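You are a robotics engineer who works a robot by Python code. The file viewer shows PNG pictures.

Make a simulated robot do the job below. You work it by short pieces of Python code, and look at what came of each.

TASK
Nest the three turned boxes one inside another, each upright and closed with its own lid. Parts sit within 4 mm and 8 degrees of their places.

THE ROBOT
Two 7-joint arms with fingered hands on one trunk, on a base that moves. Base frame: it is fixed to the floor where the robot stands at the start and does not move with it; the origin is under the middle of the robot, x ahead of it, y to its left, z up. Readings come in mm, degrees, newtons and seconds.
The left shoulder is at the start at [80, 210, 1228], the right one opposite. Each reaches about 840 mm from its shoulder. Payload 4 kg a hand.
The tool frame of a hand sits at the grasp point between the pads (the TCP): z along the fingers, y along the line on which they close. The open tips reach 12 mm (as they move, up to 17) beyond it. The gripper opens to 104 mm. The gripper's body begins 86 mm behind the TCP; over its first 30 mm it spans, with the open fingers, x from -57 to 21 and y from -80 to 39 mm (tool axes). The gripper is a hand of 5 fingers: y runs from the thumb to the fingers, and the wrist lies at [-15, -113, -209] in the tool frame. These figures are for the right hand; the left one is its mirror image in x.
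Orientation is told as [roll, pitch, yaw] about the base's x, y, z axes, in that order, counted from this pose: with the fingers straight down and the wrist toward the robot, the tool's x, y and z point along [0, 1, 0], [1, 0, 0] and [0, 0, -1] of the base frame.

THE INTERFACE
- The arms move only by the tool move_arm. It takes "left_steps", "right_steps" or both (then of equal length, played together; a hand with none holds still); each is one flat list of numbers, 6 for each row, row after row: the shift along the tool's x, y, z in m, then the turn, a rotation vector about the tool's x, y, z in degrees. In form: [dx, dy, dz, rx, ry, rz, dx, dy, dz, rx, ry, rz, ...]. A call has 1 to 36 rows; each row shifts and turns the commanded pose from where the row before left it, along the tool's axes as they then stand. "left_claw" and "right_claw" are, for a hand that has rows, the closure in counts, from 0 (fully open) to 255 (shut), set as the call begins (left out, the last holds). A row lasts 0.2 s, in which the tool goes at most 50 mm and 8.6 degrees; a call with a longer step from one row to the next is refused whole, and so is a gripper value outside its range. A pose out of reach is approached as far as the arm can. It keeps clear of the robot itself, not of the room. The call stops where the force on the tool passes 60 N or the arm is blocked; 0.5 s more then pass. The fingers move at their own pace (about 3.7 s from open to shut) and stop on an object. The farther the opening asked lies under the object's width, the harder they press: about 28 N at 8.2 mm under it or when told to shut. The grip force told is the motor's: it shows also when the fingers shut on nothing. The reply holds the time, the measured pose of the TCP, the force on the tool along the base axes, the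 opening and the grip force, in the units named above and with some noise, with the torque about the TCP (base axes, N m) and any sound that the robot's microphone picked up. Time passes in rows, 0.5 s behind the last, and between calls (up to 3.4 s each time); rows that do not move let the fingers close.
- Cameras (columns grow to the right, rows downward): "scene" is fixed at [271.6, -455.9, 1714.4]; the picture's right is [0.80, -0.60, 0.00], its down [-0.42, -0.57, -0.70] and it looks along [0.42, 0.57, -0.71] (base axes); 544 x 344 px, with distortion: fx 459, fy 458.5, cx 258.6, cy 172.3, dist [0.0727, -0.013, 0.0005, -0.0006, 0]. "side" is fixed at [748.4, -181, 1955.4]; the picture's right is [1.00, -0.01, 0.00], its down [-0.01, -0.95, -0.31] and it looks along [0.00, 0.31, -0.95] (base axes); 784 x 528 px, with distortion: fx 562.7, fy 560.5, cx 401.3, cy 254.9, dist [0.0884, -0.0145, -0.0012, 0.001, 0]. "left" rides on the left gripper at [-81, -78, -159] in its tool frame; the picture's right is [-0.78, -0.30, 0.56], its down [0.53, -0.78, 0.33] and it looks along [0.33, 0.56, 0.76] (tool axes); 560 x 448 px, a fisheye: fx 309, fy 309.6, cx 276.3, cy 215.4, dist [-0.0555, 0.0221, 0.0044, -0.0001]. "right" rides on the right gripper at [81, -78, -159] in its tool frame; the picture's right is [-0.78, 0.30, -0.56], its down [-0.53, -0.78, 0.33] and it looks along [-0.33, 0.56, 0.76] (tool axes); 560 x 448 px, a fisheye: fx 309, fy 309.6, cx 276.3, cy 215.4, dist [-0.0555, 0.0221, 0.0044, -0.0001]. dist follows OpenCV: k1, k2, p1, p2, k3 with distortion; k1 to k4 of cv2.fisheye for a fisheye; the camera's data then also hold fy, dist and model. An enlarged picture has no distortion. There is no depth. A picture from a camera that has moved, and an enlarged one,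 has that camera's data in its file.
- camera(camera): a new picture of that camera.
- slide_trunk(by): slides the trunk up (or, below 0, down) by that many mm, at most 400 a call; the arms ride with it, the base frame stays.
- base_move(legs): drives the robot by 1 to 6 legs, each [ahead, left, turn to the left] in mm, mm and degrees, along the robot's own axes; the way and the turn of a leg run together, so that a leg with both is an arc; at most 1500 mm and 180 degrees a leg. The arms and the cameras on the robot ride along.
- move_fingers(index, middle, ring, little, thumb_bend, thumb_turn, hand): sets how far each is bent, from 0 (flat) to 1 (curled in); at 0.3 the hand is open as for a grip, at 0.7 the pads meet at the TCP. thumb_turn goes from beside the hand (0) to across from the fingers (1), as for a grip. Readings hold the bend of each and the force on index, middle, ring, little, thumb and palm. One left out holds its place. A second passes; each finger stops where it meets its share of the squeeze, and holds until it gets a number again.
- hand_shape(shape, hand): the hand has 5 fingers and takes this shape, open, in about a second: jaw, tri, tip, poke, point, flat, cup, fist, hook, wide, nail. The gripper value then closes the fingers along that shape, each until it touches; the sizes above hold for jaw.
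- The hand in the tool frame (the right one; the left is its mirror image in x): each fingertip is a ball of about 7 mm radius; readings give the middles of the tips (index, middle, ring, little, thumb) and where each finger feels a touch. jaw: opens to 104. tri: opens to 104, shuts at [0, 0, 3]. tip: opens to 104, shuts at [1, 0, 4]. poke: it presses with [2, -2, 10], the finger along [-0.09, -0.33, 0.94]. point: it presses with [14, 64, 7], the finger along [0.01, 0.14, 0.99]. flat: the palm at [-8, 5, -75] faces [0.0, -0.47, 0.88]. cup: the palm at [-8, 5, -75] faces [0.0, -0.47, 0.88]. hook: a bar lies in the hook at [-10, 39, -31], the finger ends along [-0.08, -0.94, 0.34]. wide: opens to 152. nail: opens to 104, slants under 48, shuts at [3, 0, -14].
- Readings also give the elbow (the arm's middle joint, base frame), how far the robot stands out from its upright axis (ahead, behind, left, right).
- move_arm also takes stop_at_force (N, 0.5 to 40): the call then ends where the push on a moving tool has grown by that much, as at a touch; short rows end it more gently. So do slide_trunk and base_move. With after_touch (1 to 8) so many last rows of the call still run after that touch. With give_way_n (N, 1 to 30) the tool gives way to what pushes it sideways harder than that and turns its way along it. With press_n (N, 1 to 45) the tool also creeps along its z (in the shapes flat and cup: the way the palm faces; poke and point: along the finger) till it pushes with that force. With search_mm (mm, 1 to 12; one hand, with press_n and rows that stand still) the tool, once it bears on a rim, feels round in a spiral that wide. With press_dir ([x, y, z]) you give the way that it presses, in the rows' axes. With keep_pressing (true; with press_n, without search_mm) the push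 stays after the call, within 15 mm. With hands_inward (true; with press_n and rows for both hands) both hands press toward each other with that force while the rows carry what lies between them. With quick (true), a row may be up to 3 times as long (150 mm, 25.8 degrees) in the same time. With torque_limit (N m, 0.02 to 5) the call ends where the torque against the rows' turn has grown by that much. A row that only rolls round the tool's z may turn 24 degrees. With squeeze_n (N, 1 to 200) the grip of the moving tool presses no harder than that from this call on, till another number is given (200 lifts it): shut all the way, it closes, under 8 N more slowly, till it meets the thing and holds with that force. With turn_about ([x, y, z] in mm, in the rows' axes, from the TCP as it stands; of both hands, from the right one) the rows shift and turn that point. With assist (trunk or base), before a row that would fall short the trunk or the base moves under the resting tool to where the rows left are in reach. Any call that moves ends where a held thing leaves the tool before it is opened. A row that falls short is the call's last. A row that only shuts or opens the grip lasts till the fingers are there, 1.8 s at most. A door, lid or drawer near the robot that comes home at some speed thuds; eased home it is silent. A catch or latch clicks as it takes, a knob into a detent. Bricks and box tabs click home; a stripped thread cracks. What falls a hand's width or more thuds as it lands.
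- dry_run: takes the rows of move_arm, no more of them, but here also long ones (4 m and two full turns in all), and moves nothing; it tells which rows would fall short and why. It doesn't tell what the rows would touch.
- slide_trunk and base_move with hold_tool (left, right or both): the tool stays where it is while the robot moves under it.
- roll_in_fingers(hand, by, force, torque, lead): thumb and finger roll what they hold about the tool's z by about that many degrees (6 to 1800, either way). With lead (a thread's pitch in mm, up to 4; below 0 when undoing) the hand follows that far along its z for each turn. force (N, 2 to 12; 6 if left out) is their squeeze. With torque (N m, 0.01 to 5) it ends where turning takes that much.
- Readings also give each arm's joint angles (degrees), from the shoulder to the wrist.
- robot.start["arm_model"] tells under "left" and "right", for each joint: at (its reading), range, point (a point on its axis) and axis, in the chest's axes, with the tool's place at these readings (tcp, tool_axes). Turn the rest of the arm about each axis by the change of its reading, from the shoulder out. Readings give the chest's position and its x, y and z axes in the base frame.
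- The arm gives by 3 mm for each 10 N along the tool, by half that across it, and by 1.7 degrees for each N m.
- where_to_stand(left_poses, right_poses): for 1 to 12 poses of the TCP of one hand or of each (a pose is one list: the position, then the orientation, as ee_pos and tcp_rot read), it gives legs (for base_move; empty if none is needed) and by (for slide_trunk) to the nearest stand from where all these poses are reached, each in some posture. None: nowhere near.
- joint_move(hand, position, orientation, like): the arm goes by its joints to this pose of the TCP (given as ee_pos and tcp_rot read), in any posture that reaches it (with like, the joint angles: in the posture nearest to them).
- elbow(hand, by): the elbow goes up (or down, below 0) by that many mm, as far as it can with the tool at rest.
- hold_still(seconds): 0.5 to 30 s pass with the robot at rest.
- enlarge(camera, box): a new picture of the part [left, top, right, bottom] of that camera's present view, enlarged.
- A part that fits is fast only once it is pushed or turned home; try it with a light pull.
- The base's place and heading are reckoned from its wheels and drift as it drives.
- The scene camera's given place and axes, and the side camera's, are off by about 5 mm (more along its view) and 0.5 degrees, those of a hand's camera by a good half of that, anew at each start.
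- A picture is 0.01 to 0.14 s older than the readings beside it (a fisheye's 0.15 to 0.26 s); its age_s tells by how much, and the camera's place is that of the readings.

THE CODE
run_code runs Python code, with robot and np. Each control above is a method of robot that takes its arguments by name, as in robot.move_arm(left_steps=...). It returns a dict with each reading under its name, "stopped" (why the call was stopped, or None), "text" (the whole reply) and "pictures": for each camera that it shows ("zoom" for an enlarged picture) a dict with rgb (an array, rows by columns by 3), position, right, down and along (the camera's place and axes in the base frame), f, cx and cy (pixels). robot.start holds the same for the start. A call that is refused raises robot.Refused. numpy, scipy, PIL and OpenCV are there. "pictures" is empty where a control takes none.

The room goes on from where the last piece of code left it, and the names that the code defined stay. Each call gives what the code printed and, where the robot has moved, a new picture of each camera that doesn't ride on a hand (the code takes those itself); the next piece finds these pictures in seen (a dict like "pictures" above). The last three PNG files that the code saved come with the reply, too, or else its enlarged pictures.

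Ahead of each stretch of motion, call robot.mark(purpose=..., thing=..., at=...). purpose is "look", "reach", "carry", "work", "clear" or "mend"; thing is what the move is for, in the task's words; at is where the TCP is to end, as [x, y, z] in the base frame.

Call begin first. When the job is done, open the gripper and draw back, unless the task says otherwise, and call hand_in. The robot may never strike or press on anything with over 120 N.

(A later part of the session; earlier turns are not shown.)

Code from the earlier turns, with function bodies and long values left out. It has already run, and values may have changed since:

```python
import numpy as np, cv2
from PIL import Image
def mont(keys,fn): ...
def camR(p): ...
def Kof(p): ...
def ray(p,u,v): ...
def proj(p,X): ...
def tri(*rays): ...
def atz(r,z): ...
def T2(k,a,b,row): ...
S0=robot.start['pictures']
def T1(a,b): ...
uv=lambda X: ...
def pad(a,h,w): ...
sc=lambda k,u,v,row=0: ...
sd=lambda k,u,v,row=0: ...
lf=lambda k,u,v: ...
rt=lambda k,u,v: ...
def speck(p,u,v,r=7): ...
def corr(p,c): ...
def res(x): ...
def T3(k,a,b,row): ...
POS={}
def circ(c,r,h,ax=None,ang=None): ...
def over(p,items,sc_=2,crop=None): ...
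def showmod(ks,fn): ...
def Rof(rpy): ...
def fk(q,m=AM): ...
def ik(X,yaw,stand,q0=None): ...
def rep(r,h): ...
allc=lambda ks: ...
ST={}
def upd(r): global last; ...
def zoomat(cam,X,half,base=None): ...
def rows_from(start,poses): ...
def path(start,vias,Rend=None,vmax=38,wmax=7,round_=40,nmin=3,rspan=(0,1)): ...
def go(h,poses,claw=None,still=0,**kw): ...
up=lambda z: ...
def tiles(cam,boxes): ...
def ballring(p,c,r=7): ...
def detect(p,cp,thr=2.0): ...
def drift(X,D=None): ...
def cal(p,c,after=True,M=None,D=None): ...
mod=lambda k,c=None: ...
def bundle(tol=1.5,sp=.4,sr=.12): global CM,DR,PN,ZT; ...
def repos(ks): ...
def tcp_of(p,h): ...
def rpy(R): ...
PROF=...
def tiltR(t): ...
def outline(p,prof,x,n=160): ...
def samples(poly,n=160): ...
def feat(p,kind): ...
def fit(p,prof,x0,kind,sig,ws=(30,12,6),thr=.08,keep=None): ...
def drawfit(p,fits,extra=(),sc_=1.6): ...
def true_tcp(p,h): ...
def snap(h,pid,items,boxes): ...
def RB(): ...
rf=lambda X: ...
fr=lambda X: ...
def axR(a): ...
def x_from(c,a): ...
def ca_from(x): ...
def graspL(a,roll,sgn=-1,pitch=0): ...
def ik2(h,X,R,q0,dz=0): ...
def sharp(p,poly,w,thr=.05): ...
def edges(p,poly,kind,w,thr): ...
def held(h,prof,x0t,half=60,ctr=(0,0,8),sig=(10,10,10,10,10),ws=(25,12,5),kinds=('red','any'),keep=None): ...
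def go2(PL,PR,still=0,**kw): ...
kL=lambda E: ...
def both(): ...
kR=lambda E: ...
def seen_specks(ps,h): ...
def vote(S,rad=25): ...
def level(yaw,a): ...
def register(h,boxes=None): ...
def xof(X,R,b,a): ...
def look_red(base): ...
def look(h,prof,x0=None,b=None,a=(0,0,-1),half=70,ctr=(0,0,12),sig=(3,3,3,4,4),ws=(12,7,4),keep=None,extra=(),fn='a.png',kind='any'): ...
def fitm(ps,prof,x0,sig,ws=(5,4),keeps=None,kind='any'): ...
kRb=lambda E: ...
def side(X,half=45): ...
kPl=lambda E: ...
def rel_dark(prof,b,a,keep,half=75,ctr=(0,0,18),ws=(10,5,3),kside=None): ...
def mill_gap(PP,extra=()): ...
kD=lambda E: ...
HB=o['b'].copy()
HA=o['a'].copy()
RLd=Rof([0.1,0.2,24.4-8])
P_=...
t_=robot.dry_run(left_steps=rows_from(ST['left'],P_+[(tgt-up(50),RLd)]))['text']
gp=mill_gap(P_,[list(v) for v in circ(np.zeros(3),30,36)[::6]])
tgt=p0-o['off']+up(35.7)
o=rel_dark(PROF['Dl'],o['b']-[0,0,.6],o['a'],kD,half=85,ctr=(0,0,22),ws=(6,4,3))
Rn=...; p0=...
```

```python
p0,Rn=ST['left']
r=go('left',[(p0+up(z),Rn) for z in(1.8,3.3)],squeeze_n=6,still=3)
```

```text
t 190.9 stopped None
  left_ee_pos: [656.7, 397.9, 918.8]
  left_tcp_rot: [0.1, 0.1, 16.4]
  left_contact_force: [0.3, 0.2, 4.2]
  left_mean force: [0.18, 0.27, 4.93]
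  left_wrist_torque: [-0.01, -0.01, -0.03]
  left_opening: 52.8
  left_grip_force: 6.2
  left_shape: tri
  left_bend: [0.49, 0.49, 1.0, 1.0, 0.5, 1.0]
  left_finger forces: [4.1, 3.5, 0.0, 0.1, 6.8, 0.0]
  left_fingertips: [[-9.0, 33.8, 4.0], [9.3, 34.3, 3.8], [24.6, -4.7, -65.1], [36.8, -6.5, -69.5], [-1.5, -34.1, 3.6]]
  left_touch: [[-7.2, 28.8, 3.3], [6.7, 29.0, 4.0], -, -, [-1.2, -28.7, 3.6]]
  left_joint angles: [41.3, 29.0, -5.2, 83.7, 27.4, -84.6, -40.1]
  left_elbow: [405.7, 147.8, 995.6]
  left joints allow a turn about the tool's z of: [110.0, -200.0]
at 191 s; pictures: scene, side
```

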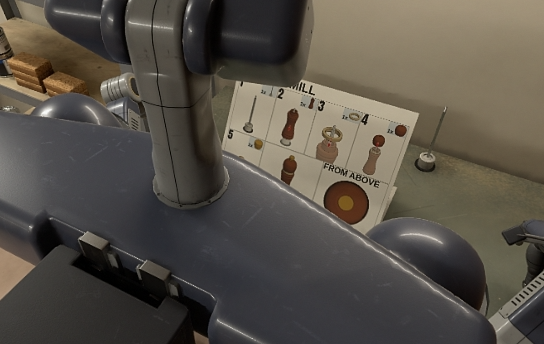

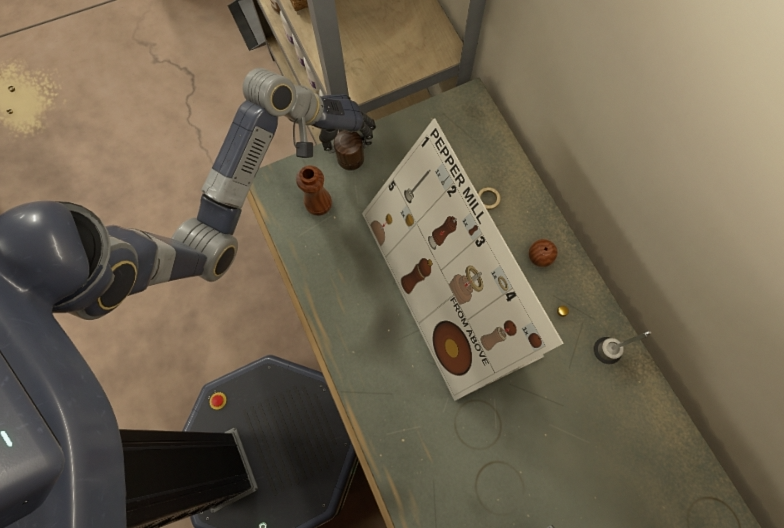

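```python
p0,Rn=ST['left']
r=go('left',[(p0+up(z),Rn) for z in(1.0,2.0,3.0)],claw=102,still=3)
b_=side(POS['Db']+up(40),40);Image.fromarray(over(b_,mod('Db')[3:4],1.45)).save('b.png')
```

```text
t 194.4 stopped None
  left_ee_pos: [656.6, 397.5, 919.3]
  left_tcp_rot: [0.0, 0.4, 16.2]
  left_contact_force: [0.3, -0.1, -0.4]
  left_mean force: [-0.02, 0.14, -0.14]
  left_wrist_torque: [-0.01, 0.0, -0.05]
  left_opening: 61.5
  left_grip_force: 0.0
  left_shape: tri
  left_bend: [0.46, 0.46, 0.96, 0.98, 0.47, 1.0]
  left_finger forces: [0.1, 0.1, 0.0, 0.0, 0.0, 0.0]
  left_fingertips: [[-8.7, 37.8, 3.9], [8.4, 37.6, 4.0], [24.2, -6.6, -56.2], [36.8, -6.3, -64.8], [0.0, -39.6, 2.7]]
  left_joint angles: [41.3, 29.0, -5.2, 83.9, 27.4, -84.9, -39.9]
  left_elbow: [405.7, 147.8, 995.6]
  left joints allow a turn about the tool's z of: [120.0, -200.0]
  heard: snap
at 195 s; pictures: scene, side, b.png
```

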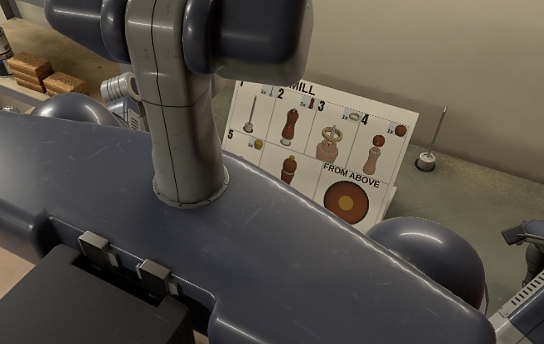

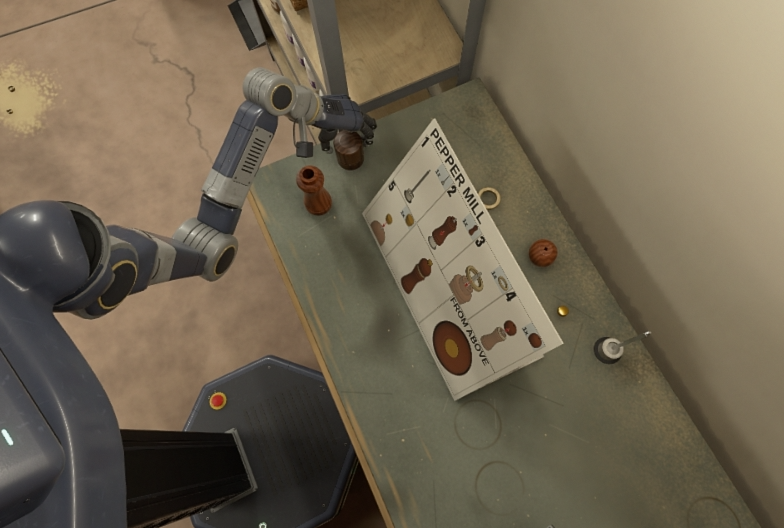

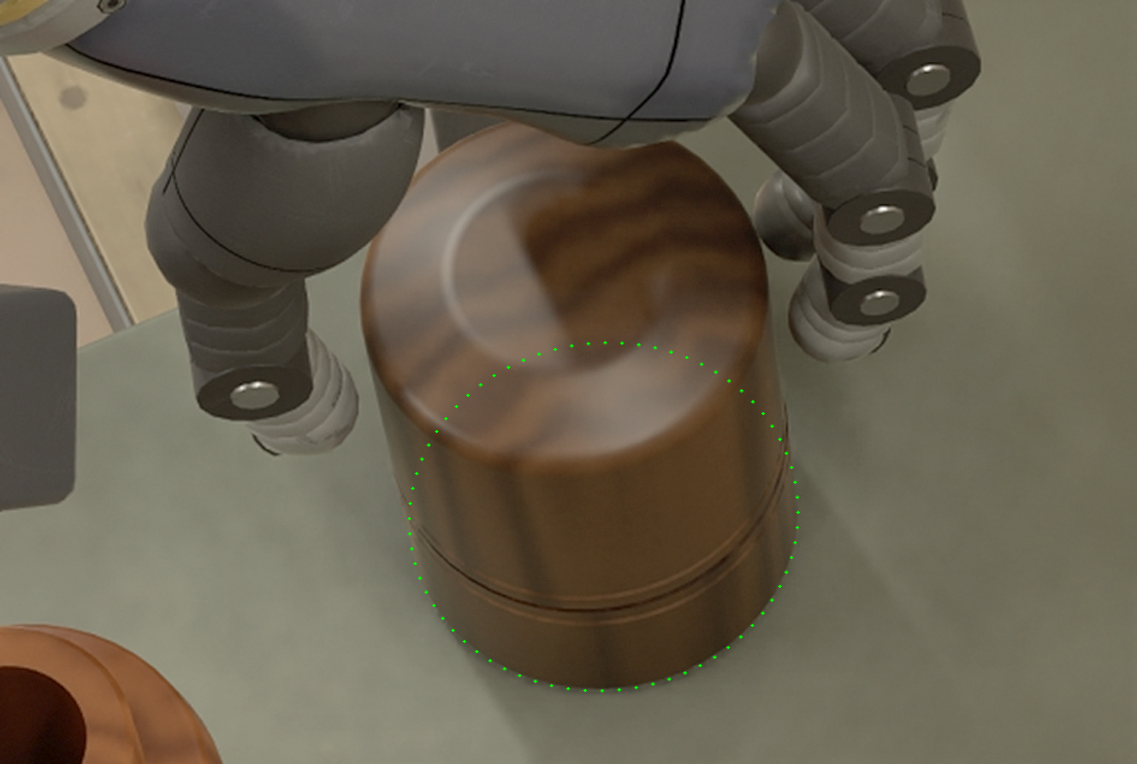

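```python
p0,Rn=ST['left']
robot.mark(purpose='work',thing='lid of the large box',at=[float(v) for v in p0+up(5)])
r=go('left',[],claw=131,squeeze_n=5.5,still=5)
p0,Rn=ST['left'];r=go('left',[(p0+up(z),Rn) for z in(1.5,4,5.5)],still=2)
PROF['D']=[(28.3,0),(29.5,1.3)]+[(r_,h+27) for r_,h in PROF['Dl'][1:]]
sp=side(POS['Db']+up(40),40);x,E=fitm([sp],PROF['D'],np.r_[POS['Db']+up(5),0,0],(1,.3,5,.3,.3),ws=(12,6,3));print(x[:3]-POS['Db'])
Image.fromarray(over(sp,mod('Db')[3:4],1.45)).save('b.png')
```

```text
t 196.4 stopped None
  left_ee_pos: [656.6, 397.5, 919.3]
  left_tcp_rot: [0.0, 0.4, 16.2]
  left_contact_force: [-0.2, 0.8, 0.0]
  left_mean force: [-0.01, 0.05, 0.07]
  left_wrist_torque: [-0.02, 0.04, 0.04]
  left_opening: 53.3
  left_grip_force: 5.3
  left_shape: tri
  left_bend: [0.49, 0.5, 1.0, 1.0, 0.5, 1.0]
  left_finger forces: [2.9, 2.4, 0.0, 0.1, 5.2, 0.0]
  left_fingertips: [[-8.1, 34.8, 4.0], [8.1, 33.8, 4.0], [24.4, -7.6, -63.6], [35.8, -6.9, -69.2], [-0.2, -35.4, 3.2]]
  left_touch: [[-7.0, 29.8, 4.4], [7.9, 29.1, 3.9], -, -, [-0.7, -28.7, 3.0]]
  left_joint angles: [41.3, 29.0, -5.2, 83.9, 27.4, -84.9, -39.9]
  left_elbow: [408.9, 145.0, 995.3]
  left joints allow a turn about the tool's z of: [120.0, -200.0]
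t 198.1 stopped None
  left_ee_pos: [656.3, 398.1, 923.8]
  left_tcp_rot: [0.0, 0.4, 16.2]
  left_contact_force: [0.1, 0.1, -1.1]
  left_mean force: [0.34, 0.01, -1.08]
  left_wrist_torque: [-0.01, 0.02, -0.02]
  left_opening: 53.3
  left_grip_force: 5.0
  left_shape: tri
  left_bend: [0.49, 0.5, 1.0, 1.0, 0.5, 1.0]
  left_finger forces: [2.6, 2.7, 0.0, 0.0, 5.2, 0.0]
  left_fingertips: [[-9.6, 33.8, 4.7], [8.1, 33.8, 4.0], [25.1, -5.5, -65.3], [36.4, -5.9, -70.5], [-0.2, -35.4, 3.2]]
  left_touch: [[-7.5, 29.1, 3.5], [7.2, 29.2, 3.7], -, -, [0.4, -29.3, 2.3]]
  left_joint angles: [41.3, 29.4, -5.1, 84.4, 27.4, -85.7, -39.5]
  left_elbow: [410.8, 148.3, 994.9]
  left joints allow a turn about the tool's z of: [120.0, -200.0]
fit [657.18 396.23 868.49   0.39  -0.07] [125] 0.81
[-0.36  0.21  8.26]
at 198 s; pictures: scene, side, b.png
```

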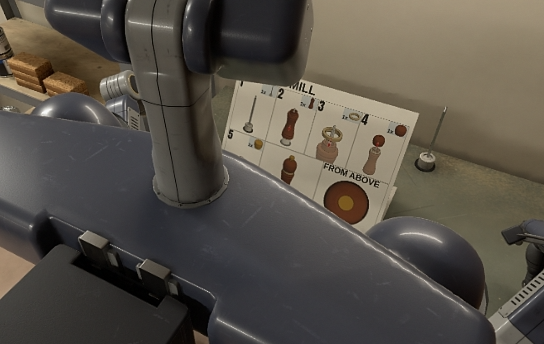

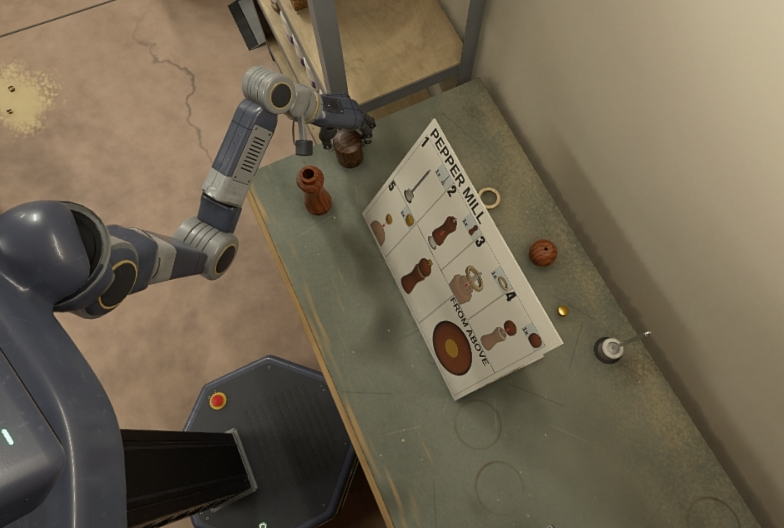

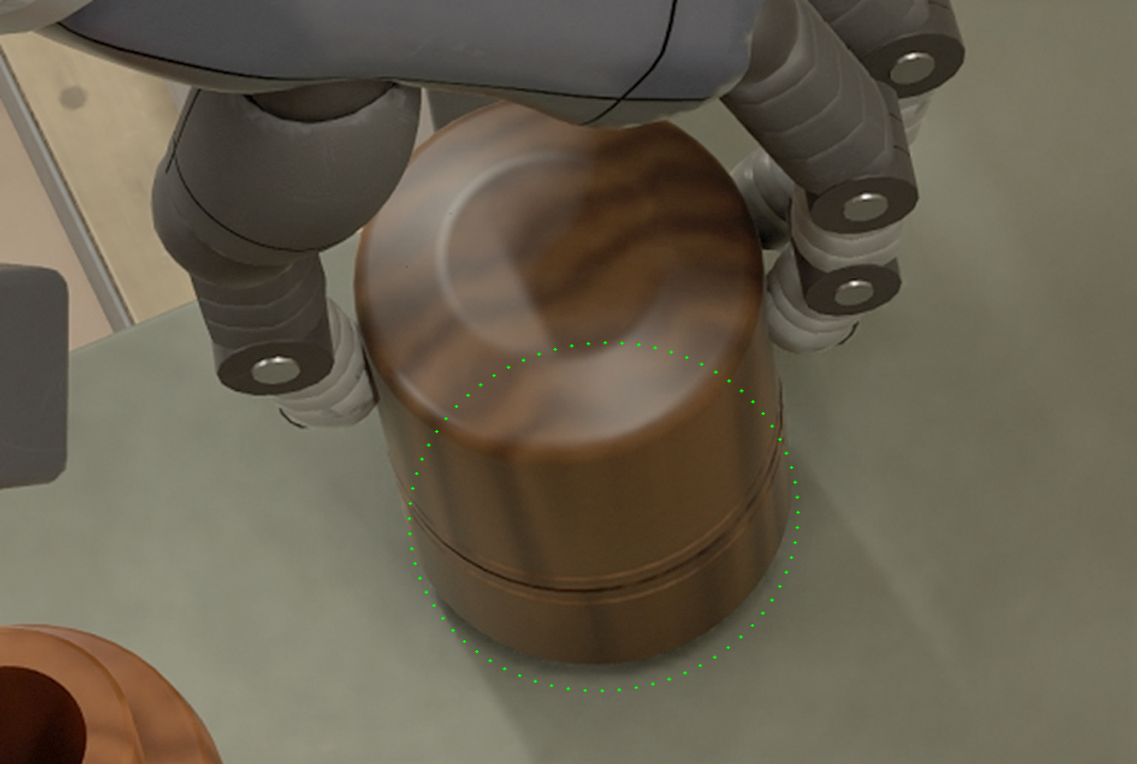

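```python
p0,Rn=ST['left']
robot.mark(purpose='carry',thing='large box',at=[float(v) for v in p0-up(5)])
r=go('left',[(p0+up(-z),Rn) for z in(1.5,3,4.5,5.7,6.8,7.8)],stop_at_force=2.5,still=2)
fz=r.get('left_mean force',r['left_contact_force'])[2]
if r['stopped'] or fz>-.3:
    p0,Rn=ST['left'];end=fr([400,470,1075])
    P_=[(p0+up(.3),Rn),(p0+up(.6),Rn),(p0+up(1.5),Rn)]+path((p0+up(1.5),Rn),[np.r_[p0[:2],1060],end],None,vmax=32,round_=45)
    t_=robot.dry_run(left_steps=rows_from(ST['left'],P_))['text'];gp=mill_gap(P_,[[0,-70,8]]);print(t_,gp)
    if t_.startswith('every row') and gp>20:
        robot.mark(purpose='clear',thing='large box',at=[float(v) for v in end])
        r=go('left',P_,claw=0,still=1)
sp=side(POS['Db']+up(40),40);x,E=fitm([sp],PROF['D'],np.r_[POS['Db'],0,0],(3,3,.1,3,3),ws=(12,6,3));print(x[:3]-POS['Db'])
Image.fromarray(over(sp,[],1.3)).save('b.png')
now=robot.camera(camera='side')['pictures']['side']['rgb']
Image.fromarray(np.hstack([S0['side']['rgb'][90:480,230:690],now[90:480,230:690]])).resize((1656,702),Image.LANCZOS).save('c.png')
```

```text
t 200.5 stopped stopped in row 7 (left hand): the force on the tool changed by as much as was asked; the commanded pose now lies on the row's line, as far along as the tool got
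  left_ee_pos: [656.5, 395.9, 919.8]
  left_tcp_rot: [0.0, 0.4, 16.2]
  left_contact_force: [-0.1, 1.4, 1.8]
  left_wrist_torque: [-0.04, 0.03, -0.03]
  left_opening: 53.2
  left_grip_force: 5.8
  left_shape: tri
  left_bend: [0.49, 0.49, 1.0, 1.0, 0.5, 1.0]
  left_finger forces: [2.5, 2.4, 0.1, 0.0, 5.1, 0.0]
  left_fingertips: [[-9.6, 33.8, 4.7], [8.1, 33.8, 4.0], [25.1, -5.5, -65.3], [36.4, -5.9, -70.5], [-0.2, -35.4, 3.2]]
  left_touch: [[-7.3, 29.2, 3.9], [7.2, 28.7, 4.5], -, -, [0.1, -29.0, 3.2]]
  left_joint angles: [41.2, 28.8, -5.2, 84.1, 27.3, -84.9, -39.9]
  left_elbow: [404.5, 145.5, 995.7]
  left joints allow a turn about the tool's z of: [120.0, -200.0]
  stopped in row 7 (left hand): the force on the tool changed by as much as was asked; the commanded pose now lies on the row's line, as far along as the tool got
every row is in reach
left fingertips at the last pose, as now bent (base frame): [[576.0, 403.0, 1069.0], [571.0, 421.0, 1069.0], [529.0, 425.0, 1138.0], [525.0, 436.0, 1143.0], [507.0, 392.0, 1070.0]] 32.47925914180647
t 206.1 stopped None
  left_ee_pos: [542.3, 403.6, 1073.3]
  left_tcp_rot: [0.0, 0.3, 16.2]
  left_contact_force: [0.1, 0.1, 0.0]
  left_wrist_torque: [-0.02, 0.0, 0.0]
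  left_opening: 97.7
  left_grip_force: 0.0
  left_shape: tri
  left_bend: [0.31, 0.3, 0.95, 0.96, 0.34, 0.97]
  left_finger forces: [0.0, 0.0, 0.1, 0.0, 0.0, 0.1]
  left_fingertips: [[-9.5, 57.8, 3.3], [9.6, 58.7, 3.5], [24.7, -7.1, -55.4], [35.8, -7.8, -62.3], [0.0, -60.6, 2.0]]
  left_joint angles: [58.8, 43.6, -5.8, 98.2, 40.6, -115.3, -35.6]
  left_elbow: [379.3, 224.4, 1039.4]
  left joints allow a turn about the tool's z of: [120.0, -240.0]
fit [657.02 395.66 860.21   0.23  -0.28] [155] 0.45
[-0.52 -0.37 -0.01]
at 207 s; pictures: scene, side, b.png, c.png
```

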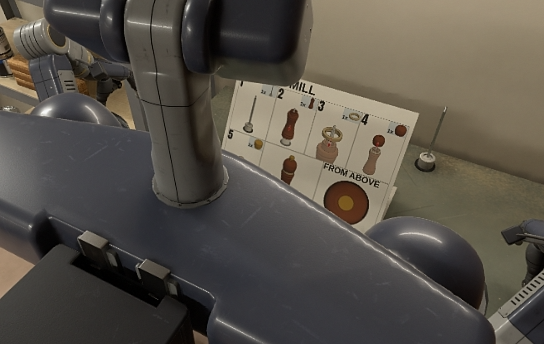

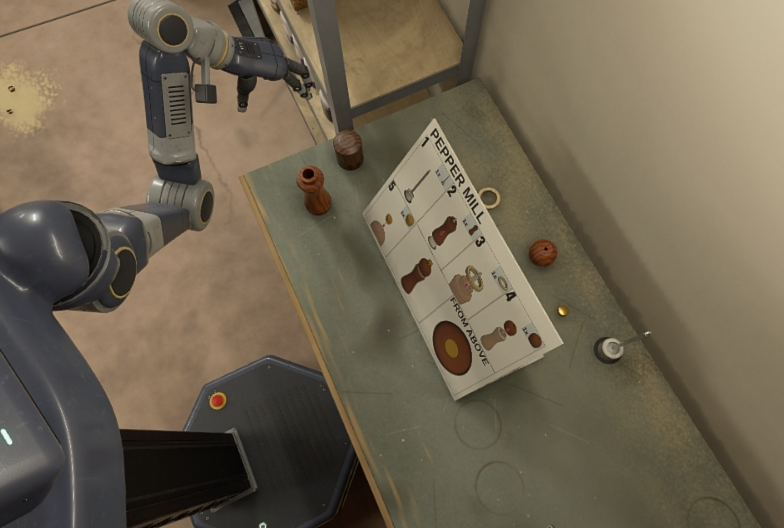

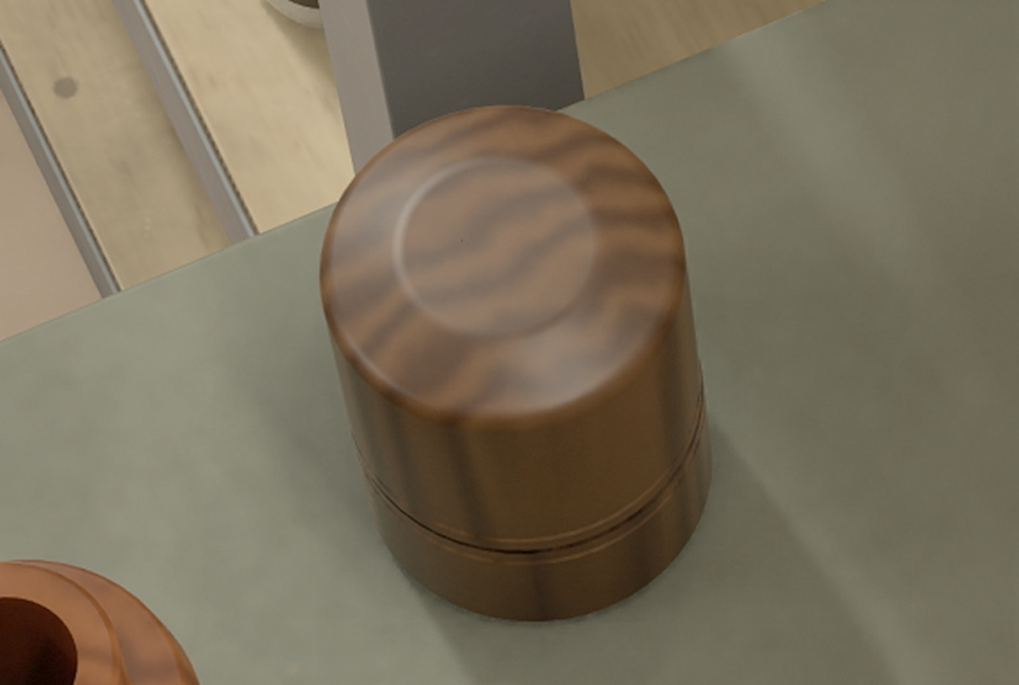

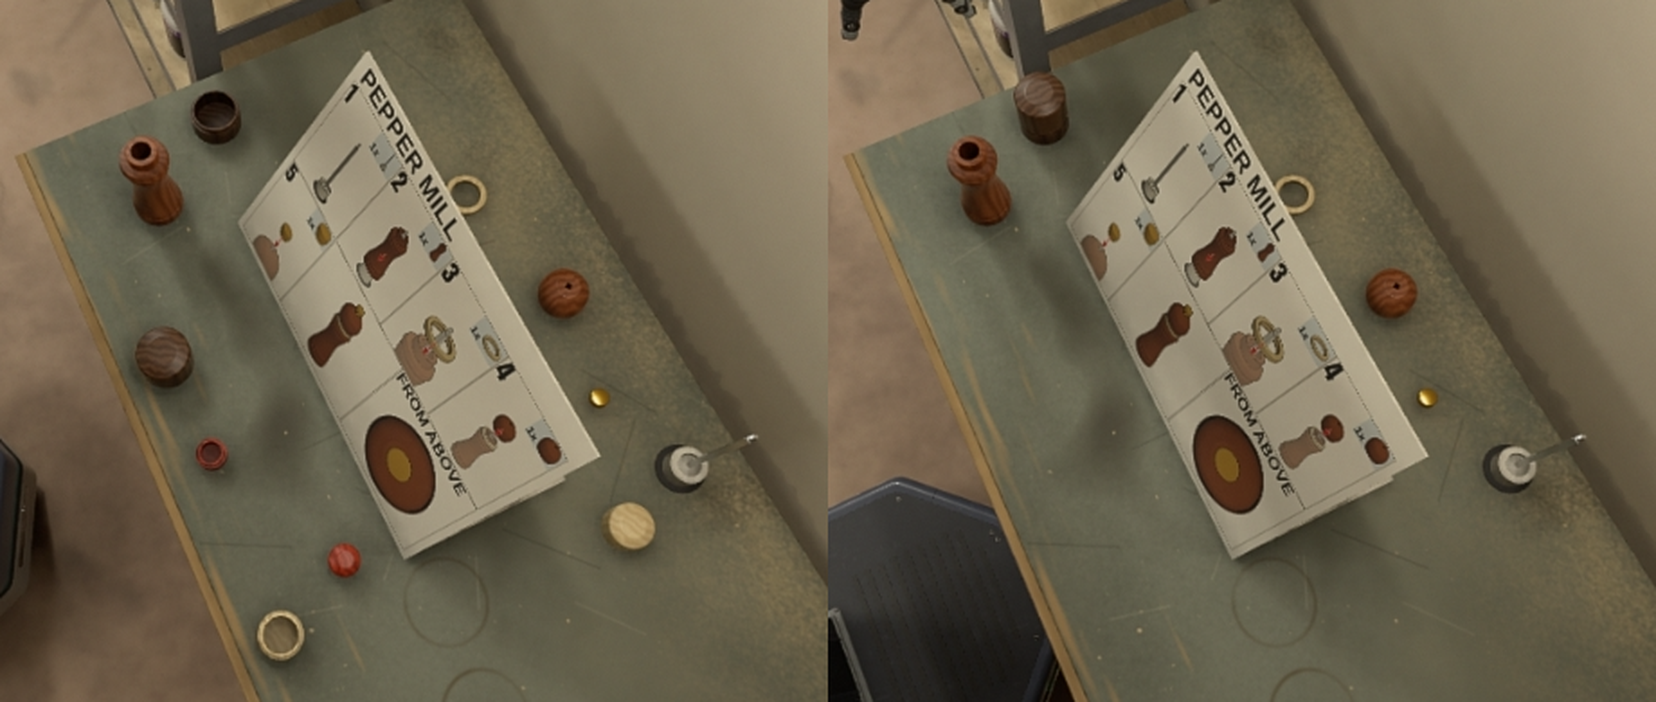

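Request:
hand_in()

```text
Handed in.
```

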